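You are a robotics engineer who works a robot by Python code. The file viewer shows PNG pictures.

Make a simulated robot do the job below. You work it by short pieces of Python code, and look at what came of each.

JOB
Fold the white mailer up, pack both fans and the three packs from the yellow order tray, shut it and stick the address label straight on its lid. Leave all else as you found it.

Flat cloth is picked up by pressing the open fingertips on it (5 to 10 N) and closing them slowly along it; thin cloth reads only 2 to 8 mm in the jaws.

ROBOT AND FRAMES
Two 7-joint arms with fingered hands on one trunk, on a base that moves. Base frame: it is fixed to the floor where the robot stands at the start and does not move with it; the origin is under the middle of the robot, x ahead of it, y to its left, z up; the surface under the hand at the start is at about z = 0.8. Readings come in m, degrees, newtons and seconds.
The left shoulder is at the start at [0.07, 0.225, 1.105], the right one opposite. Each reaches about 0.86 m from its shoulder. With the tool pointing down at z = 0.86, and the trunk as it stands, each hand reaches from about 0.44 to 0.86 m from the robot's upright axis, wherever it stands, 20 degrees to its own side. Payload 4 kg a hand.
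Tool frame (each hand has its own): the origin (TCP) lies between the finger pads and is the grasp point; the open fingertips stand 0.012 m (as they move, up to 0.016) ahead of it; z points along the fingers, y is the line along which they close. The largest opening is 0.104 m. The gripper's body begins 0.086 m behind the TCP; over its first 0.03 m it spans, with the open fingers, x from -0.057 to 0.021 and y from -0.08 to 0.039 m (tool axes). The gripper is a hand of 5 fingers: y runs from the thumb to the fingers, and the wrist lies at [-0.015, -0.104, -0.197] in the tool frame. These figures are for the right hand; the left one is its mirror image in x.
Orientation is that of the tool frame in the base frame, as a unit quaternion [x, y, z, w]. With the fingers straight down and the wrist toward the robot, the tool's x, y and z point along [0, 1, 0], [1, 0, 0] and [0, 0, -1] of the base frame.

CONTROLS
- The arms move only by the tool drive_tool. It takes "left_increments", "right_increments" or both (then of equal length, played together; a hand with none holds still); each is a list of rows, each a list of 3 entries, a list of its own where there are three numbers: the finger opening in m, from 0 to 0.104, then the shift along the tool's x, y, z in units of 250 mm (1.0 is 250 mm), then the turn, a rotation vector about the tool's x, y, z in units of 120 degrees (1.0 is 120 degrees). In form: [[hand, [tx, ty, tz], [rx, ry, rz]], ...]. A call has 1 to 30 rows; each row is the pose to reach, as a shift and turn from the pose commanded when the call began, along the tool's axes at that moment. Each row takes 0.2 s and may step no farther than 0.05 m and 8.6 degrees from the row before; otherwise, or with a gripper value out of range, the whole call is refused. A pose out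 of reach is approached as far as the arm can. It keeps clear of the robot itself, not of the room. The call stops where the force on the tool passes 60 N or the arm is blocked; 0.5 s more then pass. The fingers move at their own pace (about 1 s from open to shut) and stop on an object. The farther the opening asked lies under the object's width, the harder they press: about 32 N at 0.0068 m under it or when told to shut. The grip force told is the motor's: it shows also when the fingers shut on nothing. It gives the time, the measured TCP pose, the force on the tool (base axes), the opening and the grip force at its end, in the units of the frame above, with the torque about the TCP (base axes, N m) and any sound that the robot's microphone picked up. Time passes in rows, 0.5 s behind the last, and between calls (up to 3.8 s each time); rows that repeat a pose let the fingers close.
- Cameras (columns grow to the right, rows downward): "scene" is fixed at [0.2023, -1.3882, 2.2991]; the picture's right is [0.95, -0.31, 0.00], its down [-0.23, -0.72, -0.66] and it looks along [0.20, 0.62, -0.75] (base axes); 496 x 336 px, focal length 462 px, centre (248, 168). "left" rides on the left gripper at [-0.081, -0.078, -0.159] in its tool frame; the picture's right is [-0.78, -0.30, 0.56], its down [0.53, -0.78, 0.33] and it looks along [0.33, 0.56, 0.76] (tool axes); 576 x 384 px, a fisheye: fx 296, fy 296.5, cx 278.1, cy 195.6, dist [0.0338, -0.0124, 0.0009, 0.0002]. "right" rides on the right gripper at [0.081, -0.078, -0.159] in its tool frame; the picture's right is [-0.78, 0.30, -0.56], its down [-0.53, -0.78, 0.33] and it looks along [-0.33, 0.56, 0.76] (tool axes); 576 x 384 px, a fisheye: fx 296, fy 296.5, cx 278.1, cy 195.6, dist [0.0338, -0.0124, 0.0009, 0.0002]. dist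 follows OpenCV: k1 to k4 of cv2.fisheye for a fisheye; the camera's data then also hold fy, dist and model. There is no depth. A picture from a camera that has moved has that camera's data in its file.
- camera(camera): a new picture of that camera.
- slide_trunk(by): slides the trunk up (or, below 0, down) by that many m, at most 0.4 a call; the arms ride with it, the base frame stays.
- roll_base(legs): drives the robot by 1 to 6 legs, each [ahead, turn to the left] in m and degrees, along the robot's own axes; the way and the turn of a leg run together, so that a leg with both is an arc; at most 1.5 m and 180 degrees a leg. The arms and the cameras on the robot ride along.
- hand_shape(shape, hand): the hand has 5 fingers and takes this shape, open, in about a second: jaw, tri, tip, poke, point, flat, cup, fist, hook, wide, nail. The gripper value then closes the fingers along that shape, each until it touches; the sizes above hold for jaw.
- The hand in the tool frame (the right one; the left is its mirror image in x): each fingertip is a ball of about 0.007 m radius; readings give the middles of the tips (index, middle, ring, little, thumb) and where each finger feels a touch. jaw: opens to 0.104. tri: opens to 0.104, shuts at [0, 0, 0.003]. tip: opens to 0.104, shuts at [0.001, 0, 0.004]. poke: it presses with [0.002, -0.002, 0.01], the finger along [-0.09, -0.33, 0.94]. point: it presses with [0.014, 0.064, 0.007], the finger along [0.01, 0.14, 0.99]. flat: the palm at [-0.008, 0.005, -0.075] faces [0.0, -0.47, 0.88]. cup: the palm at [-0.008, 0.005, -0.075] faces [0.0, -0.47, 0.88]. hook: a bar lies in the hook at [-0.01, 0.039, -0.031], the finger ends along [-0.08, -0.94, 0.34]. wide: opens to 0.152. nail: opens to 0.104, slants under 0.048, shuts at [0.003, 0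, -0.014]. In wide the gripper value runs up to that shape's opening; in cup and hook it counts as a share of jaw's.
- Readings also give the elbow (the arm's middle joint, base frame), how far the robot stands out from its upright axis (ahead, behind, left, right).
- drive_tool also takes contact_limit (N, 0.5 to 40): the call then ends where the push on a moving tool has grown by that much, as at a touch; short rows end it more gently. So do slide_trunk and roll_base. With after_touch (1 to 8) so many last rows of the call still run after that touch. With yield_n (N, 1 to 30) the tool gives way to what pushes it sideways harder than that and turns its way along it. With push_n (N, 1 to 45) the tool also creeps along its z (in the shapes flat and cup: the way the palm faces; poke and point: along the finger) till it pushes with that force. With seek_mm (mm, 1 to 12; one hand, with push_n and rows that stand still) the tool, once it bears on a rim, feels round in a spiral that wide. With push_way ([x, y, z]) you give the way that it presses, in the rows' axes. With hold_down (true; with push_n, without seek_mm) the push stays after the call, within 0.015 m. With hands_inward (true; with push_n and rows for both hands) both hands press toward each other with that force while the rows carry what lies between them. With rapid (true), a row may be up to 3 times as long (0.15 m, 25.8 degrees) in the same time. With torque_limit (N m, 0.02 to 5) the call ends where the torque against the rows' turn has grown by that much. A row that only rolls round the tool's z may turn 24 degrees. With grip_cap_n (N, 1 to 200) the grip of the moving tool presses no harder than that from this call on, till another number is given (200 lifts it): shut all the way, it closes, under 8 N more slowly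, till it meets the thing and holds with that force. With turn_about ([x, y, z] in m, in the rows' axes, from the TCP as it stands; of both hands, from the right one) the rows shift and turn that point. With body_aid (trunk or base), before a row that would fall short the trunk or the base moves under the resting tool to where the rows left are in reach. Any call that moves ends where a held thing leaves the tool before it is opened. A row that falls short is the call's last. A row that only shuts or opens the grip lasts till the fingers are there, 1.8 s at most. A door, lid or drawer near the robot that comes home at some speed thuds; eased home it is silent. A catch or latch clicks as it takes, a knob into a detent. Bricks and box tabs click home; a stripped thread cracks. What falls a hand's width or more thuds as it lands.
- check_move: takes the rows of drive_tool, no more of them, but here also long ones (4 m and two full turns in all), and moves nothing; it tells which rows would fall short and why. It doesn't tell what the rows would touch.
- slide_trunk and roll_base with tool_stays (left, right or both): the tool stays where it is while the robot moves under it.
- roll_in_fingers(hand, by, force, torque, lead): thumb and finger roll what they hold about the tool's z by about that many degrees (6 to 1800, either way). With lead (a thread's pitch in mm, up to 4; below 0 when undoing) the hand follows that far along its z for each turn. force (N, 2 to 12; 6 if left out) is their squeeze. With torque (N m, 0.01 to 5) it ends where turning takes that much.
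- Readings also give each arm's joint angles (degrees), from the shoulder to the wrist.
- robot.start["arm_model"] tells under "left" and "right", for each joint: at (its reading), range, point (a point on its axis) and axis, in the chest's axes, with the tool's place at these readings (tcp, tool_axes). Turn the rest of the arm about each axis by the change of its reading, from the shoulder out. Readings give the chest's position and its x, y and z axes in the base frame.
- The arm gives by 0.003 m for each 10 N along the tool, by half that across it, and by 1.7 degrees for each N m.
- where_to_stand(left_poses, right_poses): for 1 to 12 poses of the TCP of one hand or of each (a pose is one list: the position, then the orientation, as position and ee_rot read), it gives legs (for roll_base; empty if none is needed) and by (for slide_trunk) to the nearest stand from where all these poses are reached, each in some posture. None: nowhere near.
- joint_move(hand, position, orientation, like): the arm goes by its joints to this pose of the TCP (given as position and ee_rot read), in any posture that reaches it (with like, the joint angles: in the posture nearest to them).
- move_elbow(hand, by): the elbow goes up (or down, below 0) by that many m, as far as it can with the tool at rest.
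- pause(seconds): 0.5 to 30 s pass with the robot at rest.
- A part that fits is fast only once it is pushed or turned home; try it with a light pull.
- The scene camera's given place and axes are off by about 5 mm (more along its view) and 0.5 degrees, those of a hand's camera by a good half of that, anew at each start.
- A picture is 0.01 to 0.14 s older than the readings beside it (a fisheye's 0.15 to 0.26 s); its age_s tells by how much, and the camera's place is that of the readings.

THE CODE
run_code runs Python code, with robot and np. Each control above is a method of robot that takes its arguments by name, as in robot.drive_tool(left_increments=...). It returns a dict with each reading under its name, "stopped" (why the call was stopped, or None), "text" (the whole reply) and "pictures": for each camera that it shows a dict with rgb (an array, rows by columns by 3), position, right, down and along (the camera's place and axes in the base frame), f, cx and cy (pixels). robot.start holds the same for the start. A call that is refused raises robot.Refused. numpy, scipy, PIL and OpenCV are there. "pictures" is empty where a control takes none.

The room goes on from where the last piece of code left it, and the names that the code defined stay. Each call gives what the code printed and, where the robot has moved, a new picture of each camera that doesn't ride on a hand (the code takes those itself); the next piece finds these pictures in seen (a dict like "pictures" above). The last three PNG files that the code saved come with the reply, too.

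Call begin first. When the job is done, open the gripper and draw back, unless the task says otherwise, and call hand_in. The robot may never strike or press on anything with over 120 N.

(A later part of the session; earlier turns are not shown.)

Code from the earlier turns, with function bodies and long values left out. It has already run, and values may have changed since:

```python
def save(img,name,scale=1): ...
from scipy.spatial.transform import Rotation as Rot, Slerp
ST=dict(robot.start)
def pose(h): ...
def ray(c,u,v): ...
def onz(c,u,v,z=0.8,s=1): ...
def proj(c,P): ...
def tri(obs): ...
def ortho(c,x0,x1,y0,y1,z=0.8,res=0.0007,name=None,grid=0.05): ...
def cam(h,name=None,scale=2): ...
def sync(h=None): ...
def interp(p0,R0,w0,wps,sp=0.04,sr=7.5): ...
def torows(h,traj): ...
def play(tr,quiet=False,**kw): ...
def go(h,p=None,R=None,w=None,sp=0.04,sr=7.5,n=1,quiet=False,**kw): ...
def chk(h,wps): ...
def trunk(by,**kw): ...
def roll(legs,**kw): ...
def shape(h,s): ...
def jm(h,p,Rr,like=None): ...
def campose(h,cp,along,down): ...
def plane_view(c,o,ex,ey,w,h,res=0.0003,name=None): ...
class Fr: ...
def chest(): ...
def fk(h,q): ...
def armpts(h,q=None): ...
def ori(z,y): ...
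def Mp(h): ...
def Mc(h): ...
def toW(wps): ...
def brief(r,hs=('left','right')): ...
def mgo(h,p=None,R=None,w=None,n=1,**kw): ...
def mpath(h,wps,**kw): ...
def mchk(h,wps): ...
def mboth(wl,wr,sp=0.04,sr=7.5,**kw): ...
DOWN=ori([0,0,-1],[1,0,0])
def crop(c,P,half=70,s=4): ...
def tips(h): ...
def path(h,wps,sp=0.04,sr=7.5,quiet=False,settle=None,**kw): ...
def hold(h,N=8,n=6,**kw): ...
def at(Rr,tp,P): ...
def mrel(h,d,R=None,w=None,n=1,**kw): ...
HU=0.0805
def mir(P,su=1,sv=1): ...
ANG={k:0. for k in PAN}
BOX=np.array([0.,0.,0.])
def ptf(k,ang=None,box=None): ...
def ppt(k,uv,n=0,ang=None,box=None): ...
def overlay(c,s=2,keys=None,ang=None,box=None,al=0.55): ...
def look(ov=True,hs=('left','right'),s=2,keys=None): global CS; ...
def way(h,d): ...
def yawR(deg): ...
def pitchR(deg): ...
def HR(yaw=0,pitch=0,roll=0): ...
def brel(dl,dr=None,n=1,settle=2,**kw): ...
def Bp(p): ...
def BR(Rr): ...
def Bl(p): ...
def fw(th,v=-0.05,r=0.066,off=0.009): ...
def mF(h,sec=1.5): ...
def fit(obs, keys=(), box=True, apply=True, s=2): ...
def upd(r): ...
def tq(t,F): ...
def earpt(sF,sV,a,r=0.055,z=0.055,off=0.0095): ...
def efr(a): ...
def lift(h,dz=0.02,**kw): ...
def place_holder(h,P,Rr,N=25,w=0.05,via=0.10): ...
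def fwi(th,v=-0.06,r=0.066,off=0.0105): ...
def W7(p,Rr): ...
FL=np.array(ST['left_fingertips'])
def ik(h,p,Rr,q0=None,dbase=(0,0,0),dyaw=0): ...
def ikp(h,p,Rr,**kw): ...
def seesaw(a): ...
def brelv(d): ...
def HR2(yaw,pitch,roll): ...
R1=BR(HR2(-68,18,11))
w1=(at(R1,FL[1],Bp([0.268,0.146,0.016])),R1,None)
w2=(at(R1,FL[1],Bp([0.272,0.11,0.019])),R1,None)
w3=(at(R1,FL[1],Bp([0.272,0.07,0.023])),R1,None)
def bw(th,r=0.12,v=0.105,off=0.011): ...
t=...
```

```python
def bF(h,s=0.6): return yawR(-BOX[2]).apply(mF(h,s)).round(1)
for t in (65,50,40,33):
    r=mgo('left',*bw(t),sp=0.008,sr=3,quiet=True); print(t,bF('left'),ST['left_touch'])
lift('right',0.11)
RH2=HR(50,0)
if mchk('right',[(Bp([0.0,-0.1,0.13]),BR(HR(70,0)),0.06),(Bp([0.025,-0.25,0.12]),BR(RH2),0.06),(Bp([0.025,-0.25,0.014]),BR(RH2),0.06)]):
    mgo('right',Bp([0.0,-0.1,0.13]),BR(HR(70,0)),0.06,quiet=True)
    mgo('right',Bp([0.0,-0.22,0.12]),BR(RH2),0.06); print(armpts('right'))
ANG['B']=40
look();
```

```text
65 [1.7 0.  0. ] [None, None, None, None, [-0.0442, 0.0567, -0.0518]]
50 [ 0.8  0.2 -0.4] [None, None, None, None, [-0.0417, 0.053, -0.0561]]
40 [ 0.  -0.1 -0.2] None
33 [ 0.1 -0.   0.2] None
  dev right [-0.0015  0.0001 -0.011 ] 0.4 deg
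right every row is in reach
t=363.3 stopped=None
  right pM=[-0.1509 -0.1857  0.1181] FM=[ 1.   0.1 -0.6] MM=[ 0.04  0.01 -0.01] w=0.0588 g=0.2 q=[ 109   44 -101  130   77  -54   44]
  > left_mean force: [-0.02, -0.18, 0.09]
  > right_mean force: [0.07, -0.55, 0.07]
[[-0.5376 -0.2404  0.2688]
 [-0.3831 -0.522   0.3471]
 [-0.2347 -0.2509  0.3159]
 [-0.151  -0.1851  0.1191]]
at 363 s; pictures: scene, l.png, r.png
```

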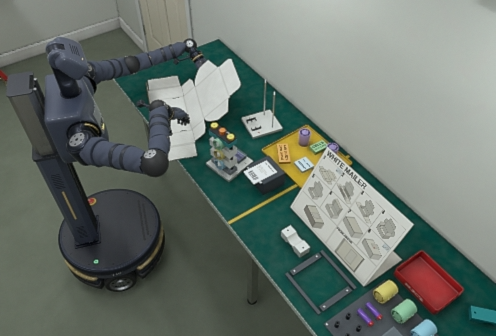

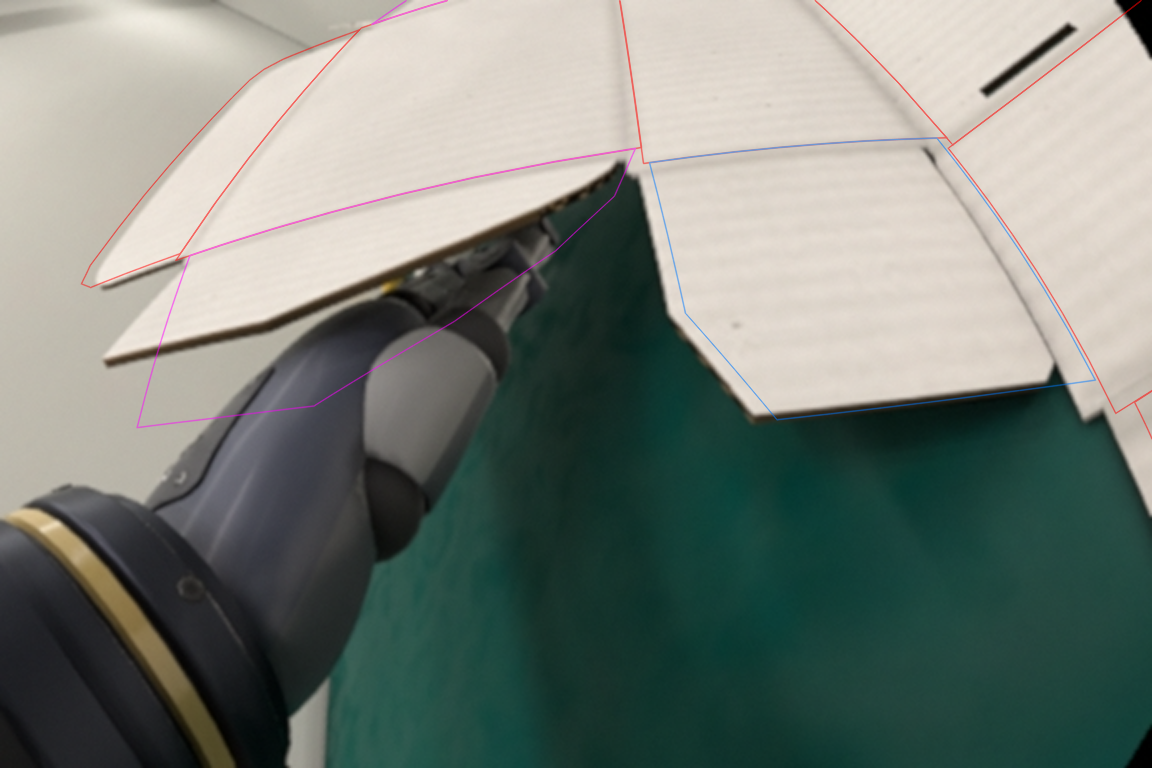

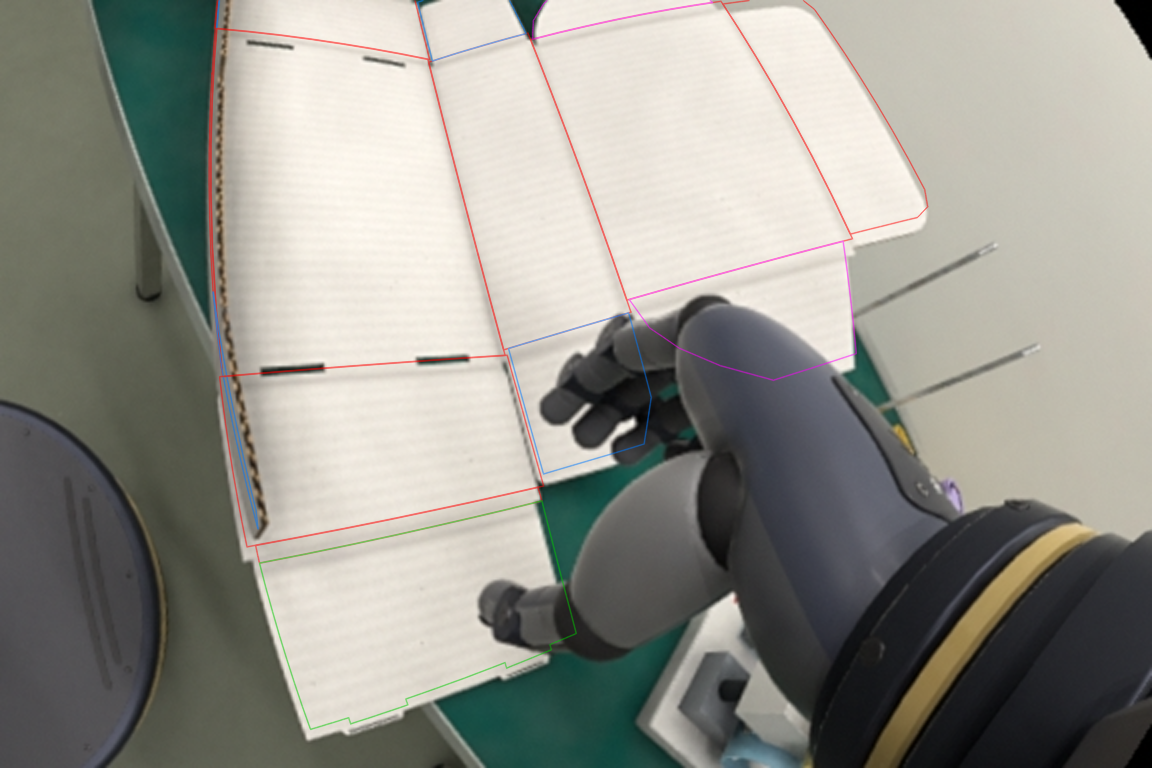

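```python
BOX[:]=[-0.078,0.018,-19.8]; ANG['F']=86; ANG['fL']=15
RH2=HR(38,0)
place_holder('right',(0.026,-0.248),RH2,30,w=0.05,via=0.06)
def bw(th,r=0.115,v=0.095,off=0.011):
    yaw=-68-min(20,max(0,th-15)*0.35)
    t=np.radians(th); Rr=BR(HR2(yaw,18,max(0,min(20,11+0.2*max(0,th-12))-0.4*max(0,th-80))))
    return at(Rr,FL[4],Bp([HU+r*np.cos(t)+off*np.sin(t),v,0.002+r*np.sin(t)-off*np.cos(t)])),Rr
if mchk('left',[(*bw(t),None) for t in(35,50,65,80,95,110,125,130)]):
  for t in (35,50,65,80,95,110):
    r=mgo('left',*bw(t),sp=0.005,sr=3,quiet=True,contact_limit=6); print(t,Bl(tips('left')[4]),bF('left'),ST['left_touch'])
    if r['stopped']: break
  ANG['B']=t-4; ANG['lid']=10
  look();
```

```text
dev right [ 0.0002  0.0031 -0.0027] 0.2 deg
  dev right [0.0006 0.0024 0.0111] 0.2 deg
t=366.3 stopped=stopped in row 5 (right hand): the force on the tool changed by as much as was asked; the commanded pose now lies on the row's line, as far along as the tool got
  right pM=[-0.1363 -0.222   0.0151] FM=[0.8 0.1 0.8] MM=[-0.02 -0.    0.02] w=0.0502 g=0.0 q=[  96   46 -108  129   52  -53   60]
  > right_touch: [-, -, -, -, [0.004, -0.0369, 0.0118]]
  > stopped in row 5 (right hand): the force on the tool changed by as much as was asked; the commanded pose now lies on the row's line, as far along as the tool got
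t=367.8 stopped=None
  right pM=[-0.1341 -0.2218  0.0151] FM=[-2.9 -3.  31.9] MM=[-0.03  0.6  -0.05] w=0.0505 g=0.0 q=[  95   46 -108  128   52  -53   60]
  > left_mean force: [-0.07, 0.06, -0.14]
  > right_mean force: [0.23, -1.44, 24.32]
  > right_touch: [[0.0092, 0.0323, 0.0113], [-0.007, 0.0316, 0.0121], -, -, [0.0027, -0.038, 0.0125]]
left every row is in reach
35 [0.1804 0.095  0.0591] [-0.2  0.1  0. ] None
50 [0.1641 0.0936 0.0828] [ 0.5  0.  -0.3] None
65 [0.1399 0.0948 0.1016] [ 1.5  0.5 -0.3] [None, None, None, None, [-0.0403, 0.0422, -0.0625]]
80 [0.1112 0.095  0.1126] [ 2.4  0.  -0.8] [None, None, None, None, [-0.0489, 0.0555, -0.0513]]
95 [0.0885 0.0902 0.1201] [ 1.7  0.1 -0.5] [None, None, None, None, [-0.0416, 0.0579, -0.0517]]
110 [0.0572 0.0939 0.115 ] [ 1.6 -0.7  0.6] [None, None, None, None, [-0.0435, 0.0572, -0.0463]]
at 383 s; pictures: scene, l.png, r.png
```

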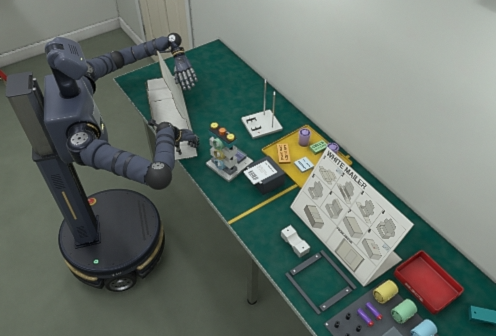

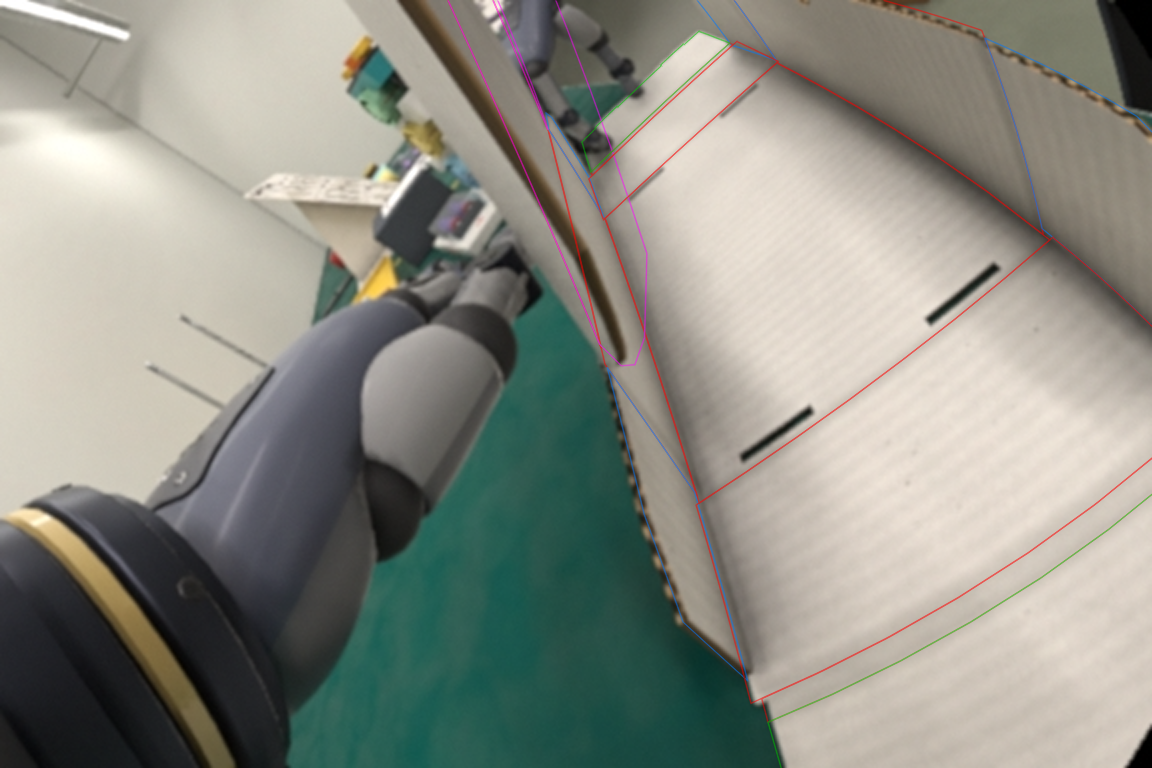

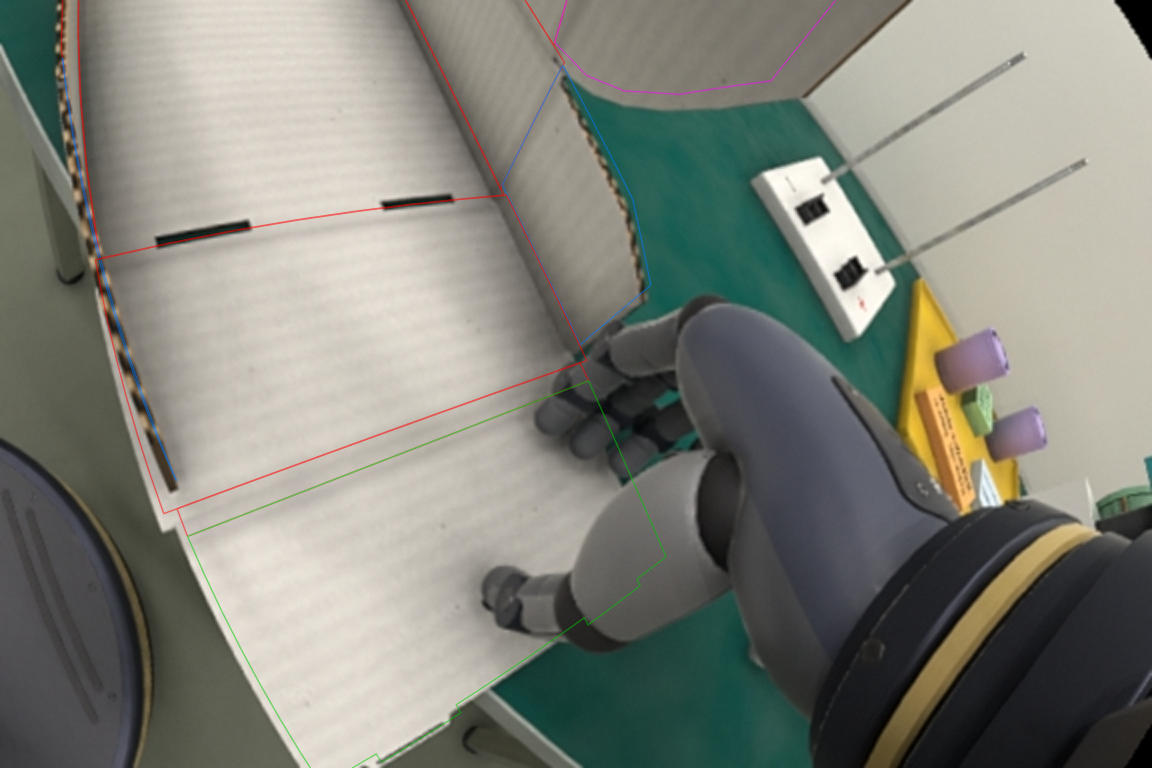

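```python
for t in (118,126):
    r=mgo('left',*bw(t),sp=0.004,sr=3,quiet=True,contact_limit=6); print(t,Bl(tips('left')[4]),bF('left'),ST['left_touch'])
ANG['B']=122; ANG['lid']=7
c=cam('left'); save(overlay(c),'a.png')
mpath('left',[(*bw(t),None) for t in(115,100,85,72)],sp=0.006,quiet=True)
robot.pause(seconds=3)
ANG['B']=90; ANG['lid']=0
look();
```

```text
118 [0.0415 0.093  0.1079] [ 1.2 -0.4  0.8] [None, None, None, None, [-0.0449, 0.0533, -0.043]]
126 [0.0271 0.0926 0.1019] [ 1.  -0.6  1.4] [None, None, None, None, [-0.0399, 0.0532, -0.043]]
at 395 s; pictures: scene, a.png, l.png, r.png
```

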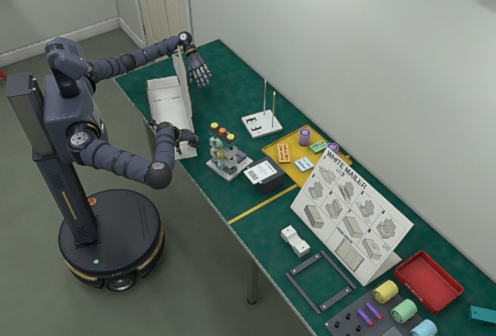

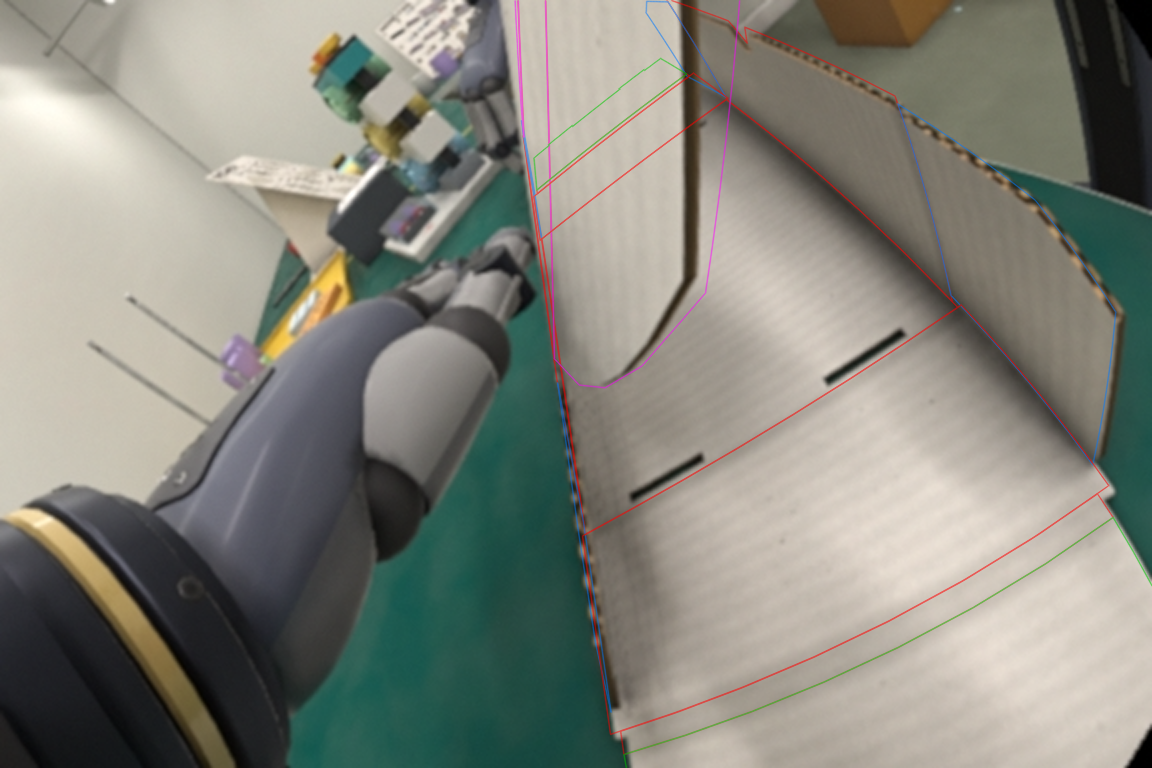

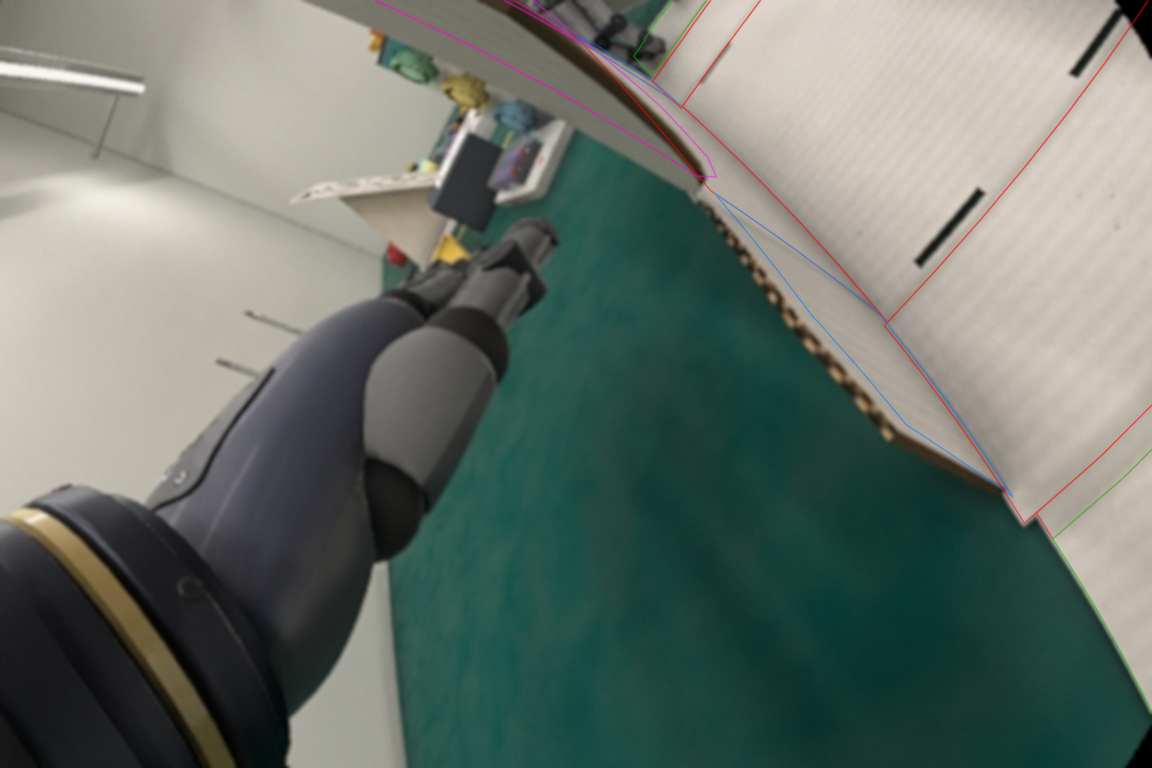

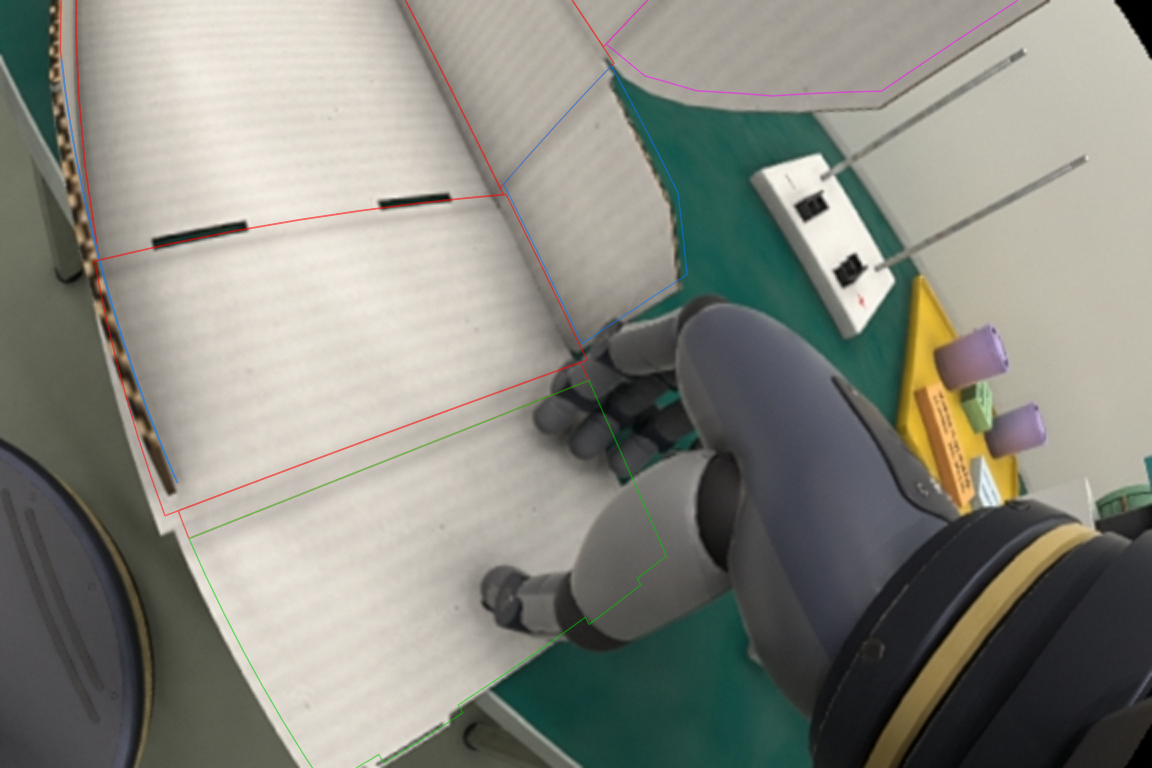

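```python
ANG['B']=87.5; ANG['lid']=-1; ANG['fL']=10
p,Rr=Mc('left')
mpath('left',[(p+brelv([0.0,0.16,0.03]),None,None)],quiet=True)
shape('left','point'); r=upd(robot.pause(seconds=1)); PT={'left':np.array(r['left_fingertips'][0])}; PT['right']=PT['left']*[-1,1,1]; print(r['left_fingertips']); sync('left')
def epose(h,sF,sV,a,r=0.058,z=0.028,pitch=8):
    f=np.clip(a,0,120)/120
    yaw=(-sV)*((35+60*f) if sF<0 else (128-28*f))
    Rr=BR(HR(yaw,pitch)); return at(Rr,PT[h],earpt(sF,sV,a,r,z,0.009)),Rr
p0,R0=epose('left',-1,1,-15)
wp=[(Bp([0.0,0.30,0.14]),BR(HR(-70,8)),None),(p0+[0,0,0.1],R0,None),(p0,R0,None)]
mchk('left',wp+[(*epose('left',-1,1,a),None) for a in(0,30,60,90,120)])
p1,R1=epose('left',1,1,-15)
mchk('left',[(p1,R1,None)]+[(*epose('left',1,1,a),None) for a in(0,30,60,90,120)])
```

```text
dev left [-0.0009  0.0014  0.0039] 0.7 deg
left point [[-0.0141, 0.0635, 0.0009], [0.01, -0.0079, -0.0515], [0.0251, -0.0101, -0.0571], [0.0376, -0.01, -0.0597], [-0.0189, 0.0332, -0.0275]] 0.0
[[-0.0146, 0.0601, 0.0024], [0.0103, -0.007, -0.0572], [0.025, -0.009, -0.0632], [0.0369, -0.0103, -0.067], [-0.0183, 0.0311, -0.027]]
left every row is in reach
left left hand would fall short: row 1, 2 (row 1: the arm is stretched; short by 0.098 m and 36.0 degrees; another posture of the arm reaches the last pose; with body_aid the robot looks for a place from which the rows are in reach)
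at 399 s; pictures: scene
```

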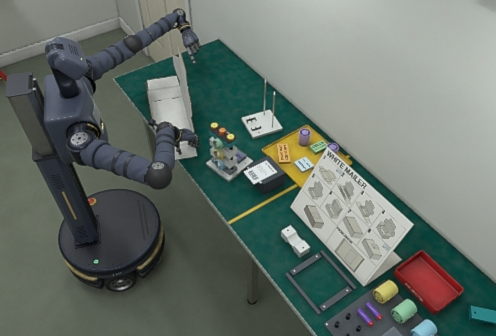

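```python
def do_ear(h,sF,sV,angs,lim=4,pf=None,**kw):
    pf=pf or epose
    for a in angs:
        r=mgo(h,*pf(h,sF,sV,a,**kw),sp=0.005,sr=4,quiet=True,contact_limit=lim); F=bF(h,0.5)
        print(a,Bl(tips(h)[0]),F,[None if t is None else 1 for t in (ST[h+'_touch'] or [])])
        if r['stopped'] or np.linalg.norm(F)>lim: return False
    return True
mpath('left',wp,quiet=True)
ok=do_ear('left',-1,1,(0,15,30,45,60))
ANG['eFL']=55
look();
```

```text
dev left [ 0.0007 -0.0043 -0.0007] 0.2 deg
0 [-0.0853  0.1745  0.0346] [-0.6  0.1 -0.4] [1, None, None, None, None]
15 [-0.0742  0.175   0.0303] [-1.1  0.6 -0.3] [1, None, None, None, None]
30 [-0.0565  0.1723  0.0311] [-0.4  0.6  0. ] [1, None, None, None, None]
45 [-0.0449  0.1625  0.0313] [-0.8  1.   0.2] [1, None, None, None, None]
60 [-0.0327  0.1508  0.0322] [-0.4  1.  -0.4] [1, None, None, None, None]
at 413 s; pictures: scene, l.png, r.png
```

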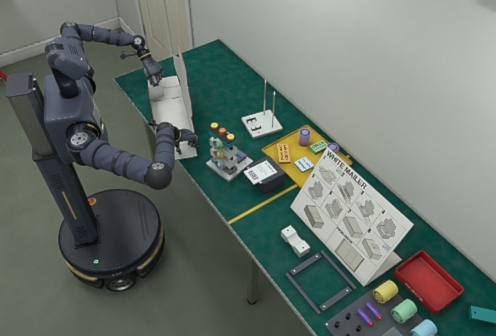

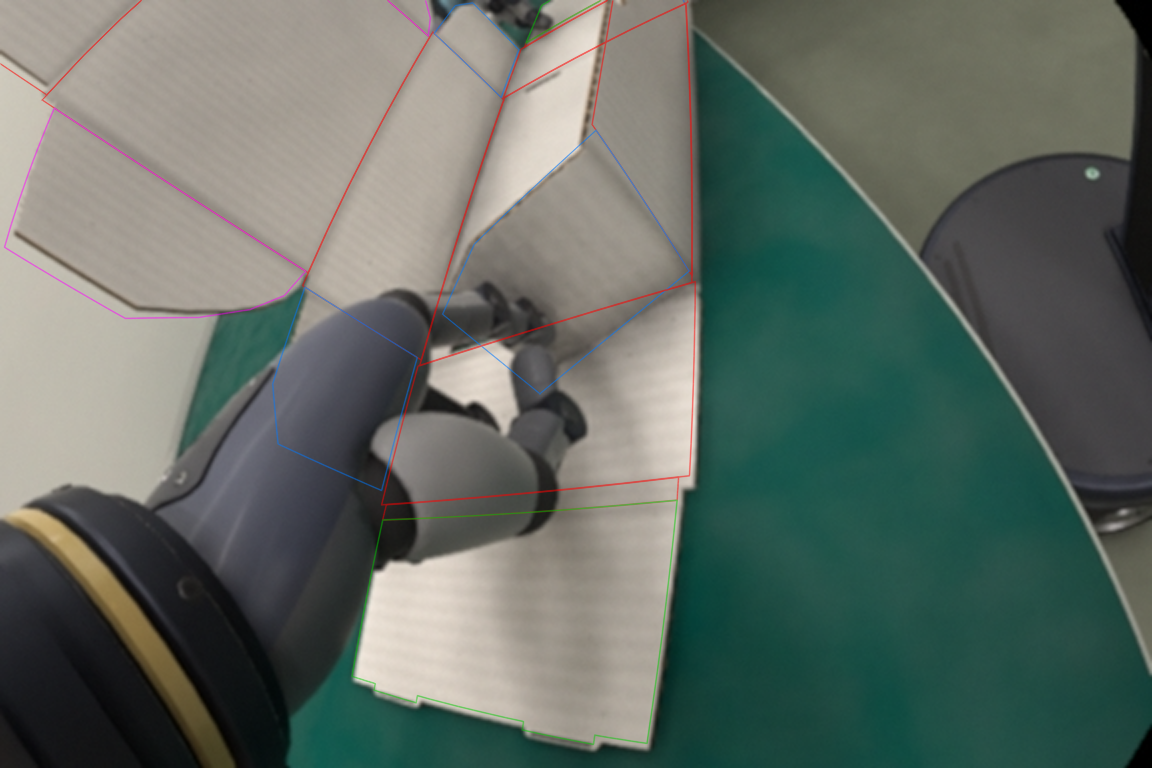

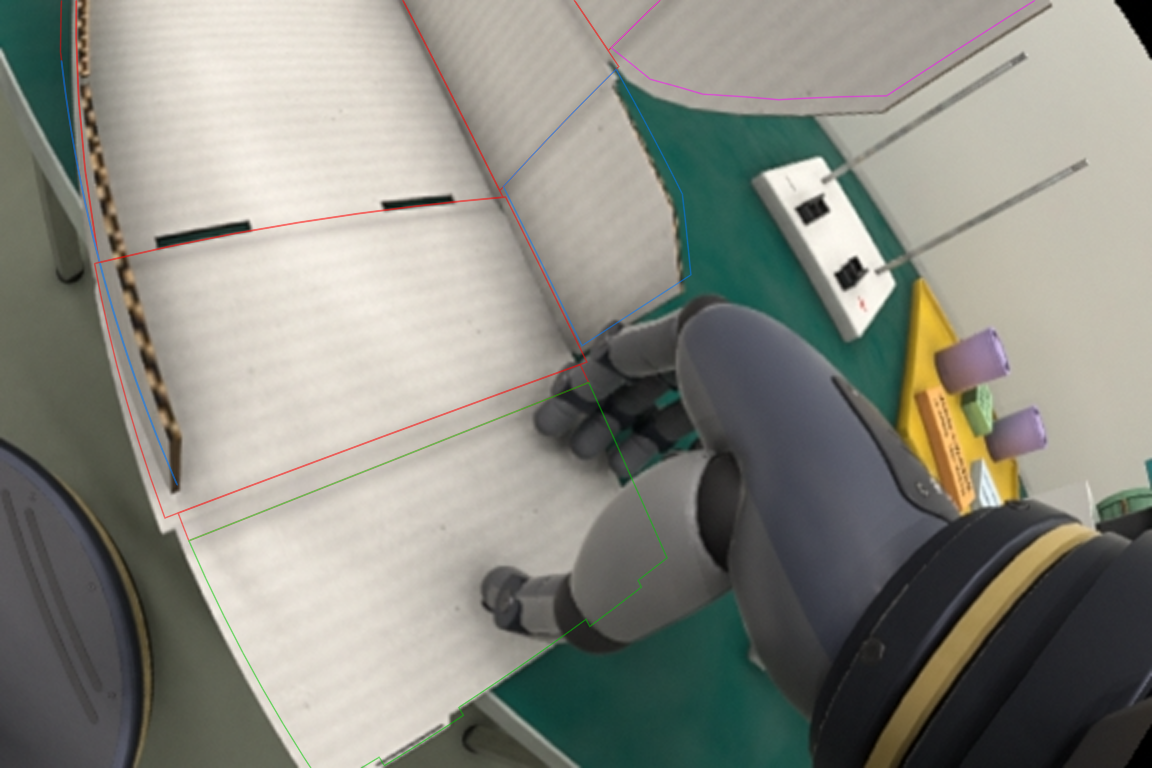

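```python
ok=do_ear('left',-1,1,(75,90,102,112))
mpath('left',[(*epose('left',-1,1,a),None) for a in(100,85,70,62)],sp=0.008,quiet=True)
ANG['eFL']=84
look();
```

```text
75 [-0.0249  0.1408  0.0304] [-0.2  0.7 -0.2] [1, None, None, None, None]
90 [-0.0215  0.1253  0.0311] [0.2 1.1 0. ] [1, None, None, None, None]
102 [-0.0229  0.1103  0.0293] [0.1 1.  0. ] [1, None, None, None, None]
112 [-0.0217  0.1043  0.0306] [0.5 0.3 0.1] [1, None, None, None, None]
at 424 s; pictures: scene, l.png, r.png
```

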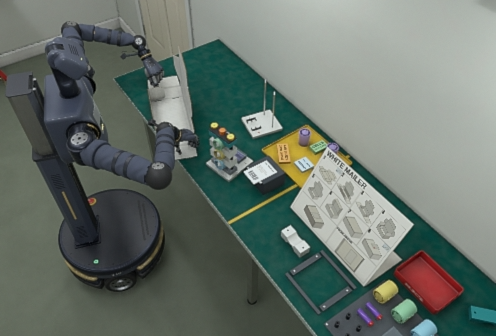

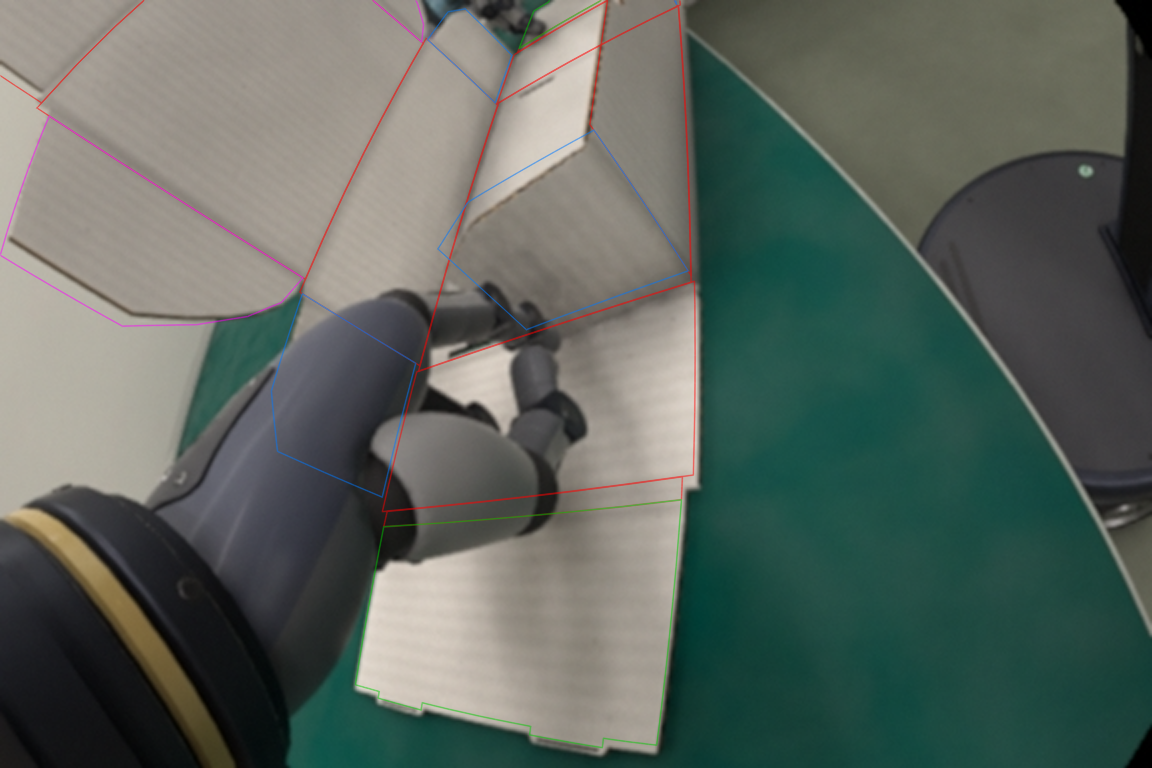

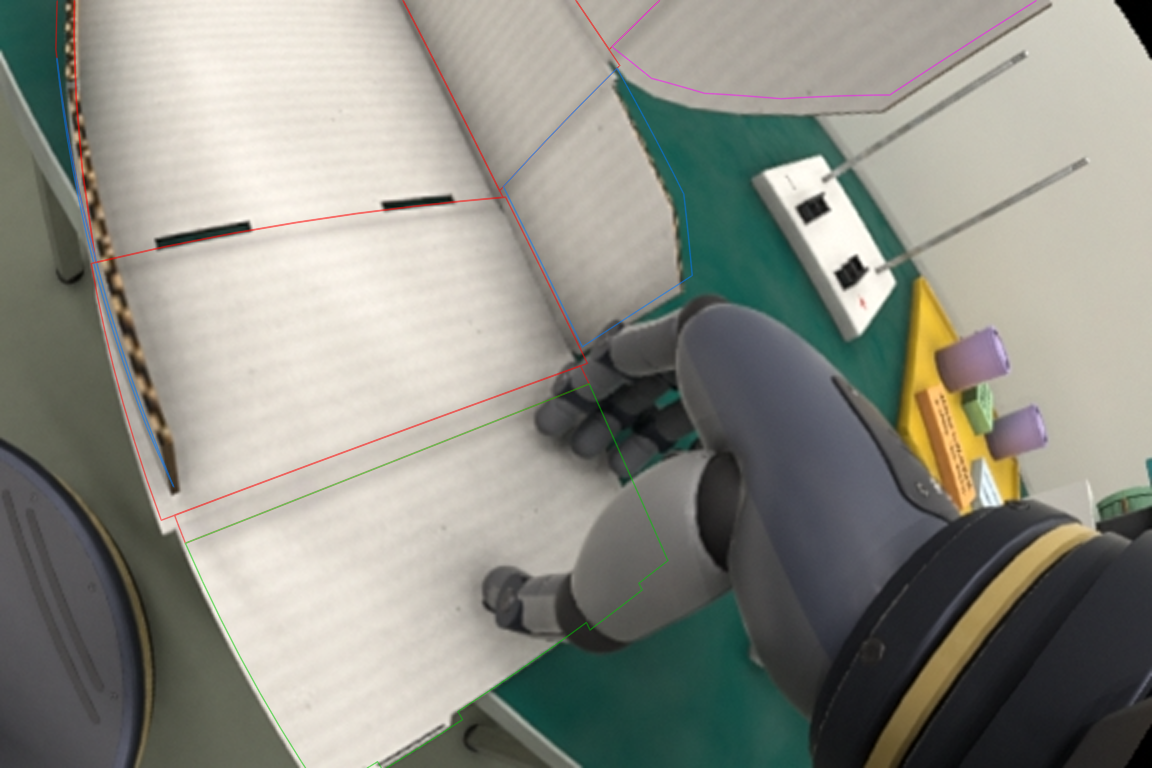

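```python
ANG['eFL']=80; ANG['F']=87.5
mpath('left',[(Mc('left')[0]+brelv([-0.01,0.05,0.02]),None,None),(Mc('left')[0]+brelv([0.0,0.12,0.09]),None,None)],sp=0.02,quiet=True)
print(ST['left_joint angles'])
for yaw,pitch,roll in[(-128,8,0),(-128,0,0),(-115,0,0),(-105,0,0),(-105,0,-10),(-95,0,-15),(-85,0,-20)]:
    Rr=BR(HR2(yaw,pitch,roll)); print(yaw,pitch,roll); q=ikp('left',at(Rr,PT['left'],earpt(1,1,-12,0.058,0.028)),Rr,q0=[50,40,-35,60,105,-80,-90])
```

```text
[63.9, 98.0, -63.8, 87.3, 137.8, -81.3, -80.4]
-128 8 0
   left [  89.   27. -138.   14.  163. -114. -143.] err 5mm 2deg elbow [-0.07  0.22  0.25] wrist [0.24 0.23 0.21]
-128 0 0
   left [  83.   35.  -79.   29.  109. -114. -129.] err 0mm 0deg elbow [-0.07  0.26  0.24] wrist [0.23 0.21 0.23]
-115 0 0
   left [  72.   40.  -52.   41.   95. -114. -112.] err 0mm 0deg elbow [-0.09  0.3   0.2 ] wrist [0.21 0.24 0.23]
-105 0 0
   left [  67.   45.  -45.   50.   96. -110. -101.] err 0mm 0deg elbow [-0.11  0.33  0.19] wrist [0.2  0.27 0.23]
-105 0 -10
   left [  76.   39.  -60.   34.   99. -114. -103.] err 0mm 0deg elbow [-0.08  0.29  0.21] wrist [0.22 0.25 0.22]
-95 0 -15
   left [  73.   40.  -54.   35.   97. -114.  -92.] err 0mm 0deg elbow [-0.09  0.3   0.2 ] wrist [0.22 0.26 0.21]
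-85 0 -20
   left [  69.   42.  -47.   38.   96. -114.  -81.] err 0mm 0deg elbow [-0.1   0.31  0.19] wrist [0.21 0.28 0.21]
at 426 s; pictures: scene
```

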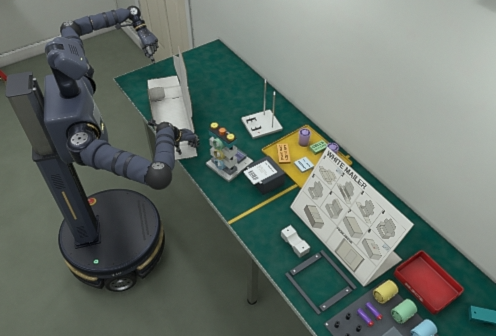

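```python
def eposeB(h,sF,sV,a,r=0.058,z=0.028):
    yaw=np.interp(a,[15,45,60,90,120],[100,82,66,56,52]); roll=np.interp(a,[15,60,90],[10,5,0])
    Rr=BR(HR2(-sV*yaw,np.interp(a,[0,45],[3,10]),-sV*roll)); return at(Rr,PT[h],earpt(sF,sV,a,r,z,0.009)),Rr
p1,R1=eposeB('left',1,1,-15)
wp=[(p1+brelv([-0.04,0.07,0.09]),R1,None),(p1+brelv([0,0.06,0.0]),R1,None),(p1,R1,None)]
if mchk('left',wp+[(*eposeB('left',1,1,a),None) for a in(0,30,60,90,120)]):
    mpath('left',wp[:2],quiet=True); mpath('left',wp[2:],sp=0.005,contact_limit=4)
    ok=do_ear('left',1,1,(0,15,30,45,60),pf=eposeB)
    ANG['eBL']=58
    look();
```

```text
left left hand would fall short: row 2 (row 2: joint 6 at its end (1 is at the shoulder); short by 0.029 m and 0.0 degrees; another posture of the arm reaches the last pose; with body_aid the robot looks for a place from which the rows are in reach)
at 426 s; pictures: scene
```

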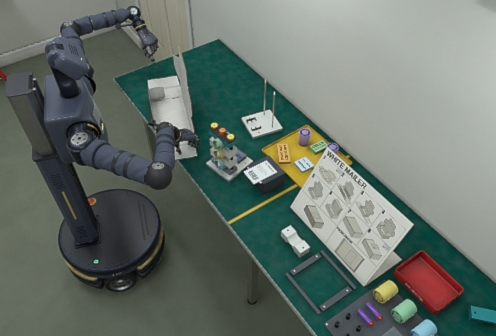

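```python
def tipwp(h,P,yaw,pitch,roll=0): Rr=BR(HR2(yaw,pitch,roll)); return (at(Rr,PT[h],Bp(P)),Rr,None)
wp=[tipwp('left',[0.06,0.24,0.08],-78,5),tipwp('left',[0.108,0.225,0.035],-80,5,-3),(p1,R1,None)]
if mchk('left',wp+[(*eposeB('left',1,1,a),None) for a in(0,30,60,90,120)]):
    mpath('left',wp[:2],quiet=True); mpath('left',wp[2:],sp=0.005,sr=3,contact_limit=4)
    ok=do_ear('left',1,1,(0,15,30,45,60),pf=eposeB)
    ANG['eBL']=58
    look();
```

```text
left every row is in reach
  dev left [-0.0009 -0.0034 -0.0031] 0.2 deg
t=430.8 stopped=None
  left pM=[0.1194 0.1887 0.0216] FM=[ 0.1 -0.2  0. ] MM=[-0.02 -0.03  0.  ] w=0.0960 g=0.0 q=[  78   42  -72   35  113 -109 -100]
  > right_touch: [[0.0104, 0.0344, 0.0116], [-0.0083, 0.0306, 0.0122], -, -, [0.0031, -0.0374, 0.0122]]
0 [0.0908 0.1732 0.0297] [ 0.2 -0.1  0. ] []
15 [0.0737 0.1754 0.0279] [ 1.2 -0.  -0.2] [1, None, None, None, None]
30 [0.0602 0.1697 0.0298] [ 0.9  1.4 -0.3] [1, None, None, None, None]
45 [0.0465 0.1631 0.0298] [ 0.5  1.5 -0.6] [1, None, None, None, None]
60 [0.0374 0.1516 0.0283] [0.5 0.9 0.5] [1, None, None, None, None]
at 441 s; pictures: scene, l.png, r.png
```

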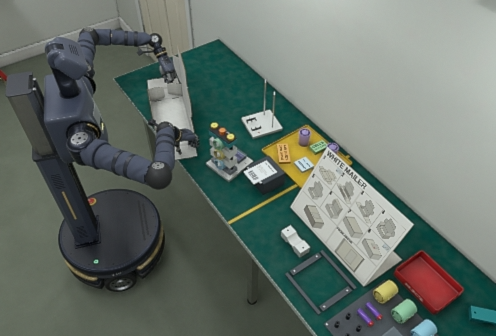

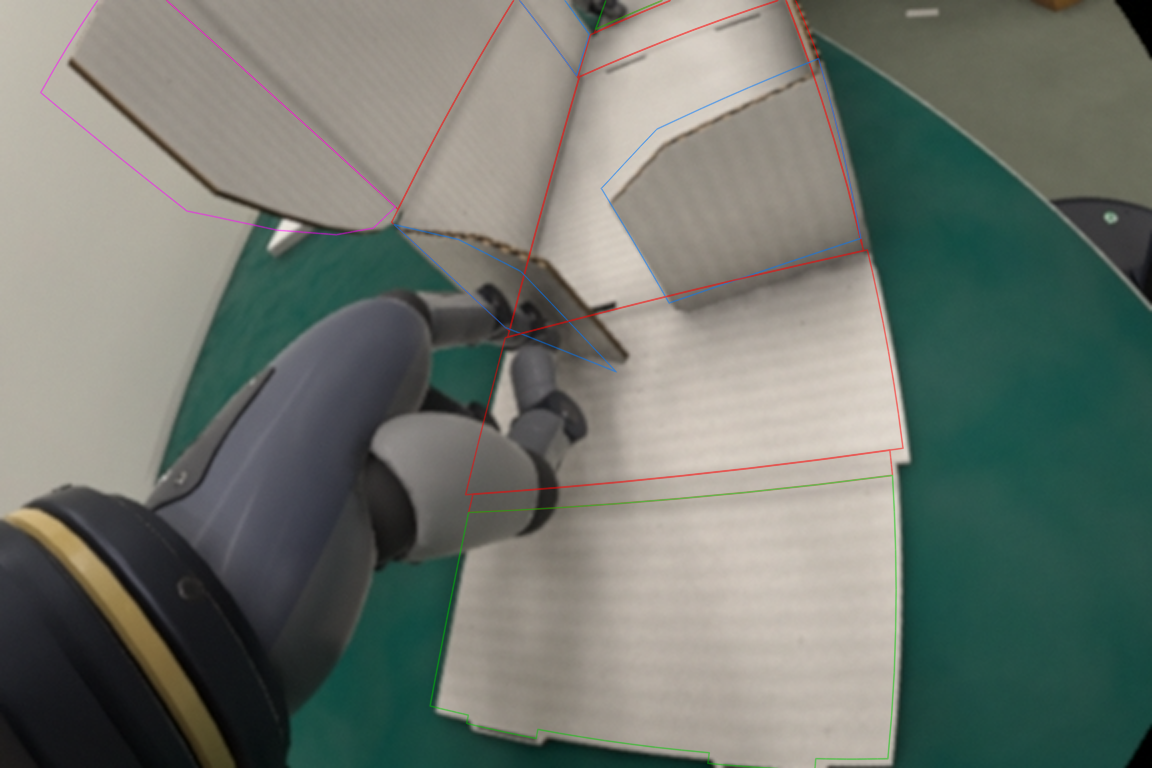

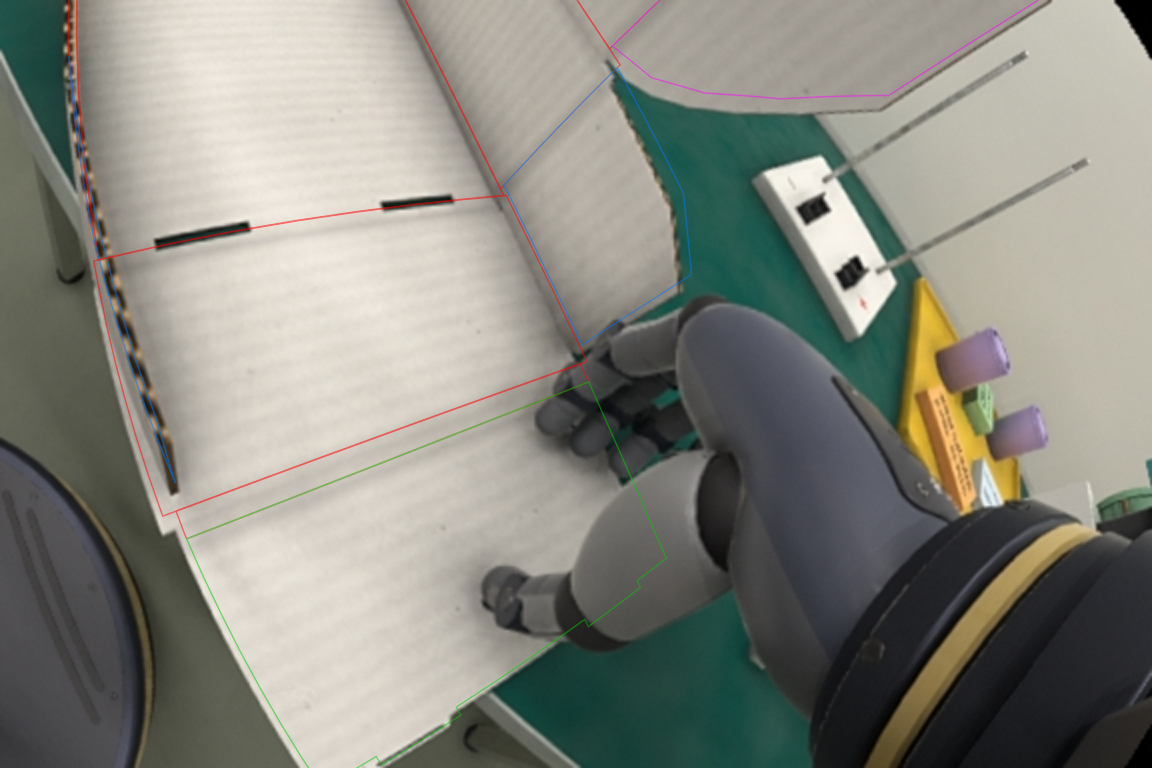

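```python
ok=do_ear('left',1,1,(75,90,103,114),pf=eposeB)
mpath('left',[(*eposeB('left',1,1,a),None) for a in(100,85,70)],sp=0.008,quiet=True)
mpath('left',[tipwp('left',[0.02,0.21,0.05],-60,10),tipwp('left',[0.0,0.22,0.14],-60,10)],sp=0.02,quiet=True)
ANG['eBL']=80
look();
```

```text
75 [0.027  0.141  0.0297] [0.5 0.5 0. ] [1, None, None, None, None]
90 [0.0221 0.1273 0.0299] [0.4 0.7 0.5] [1, None, None, None, None]
103 [0.0255 0.1108 0.0289] [-0.2  0.9 -0.2] [1, None, None, None, None]
114 [0.0255 0.1023 0.0294] [-0.1  0.5  0.3] [1, None, None, None, 1]
  dev left [-0.0009 -0.004  -0.0006] 0.4 deg
at 453 s; pictures: scene, l.png, r.png
```

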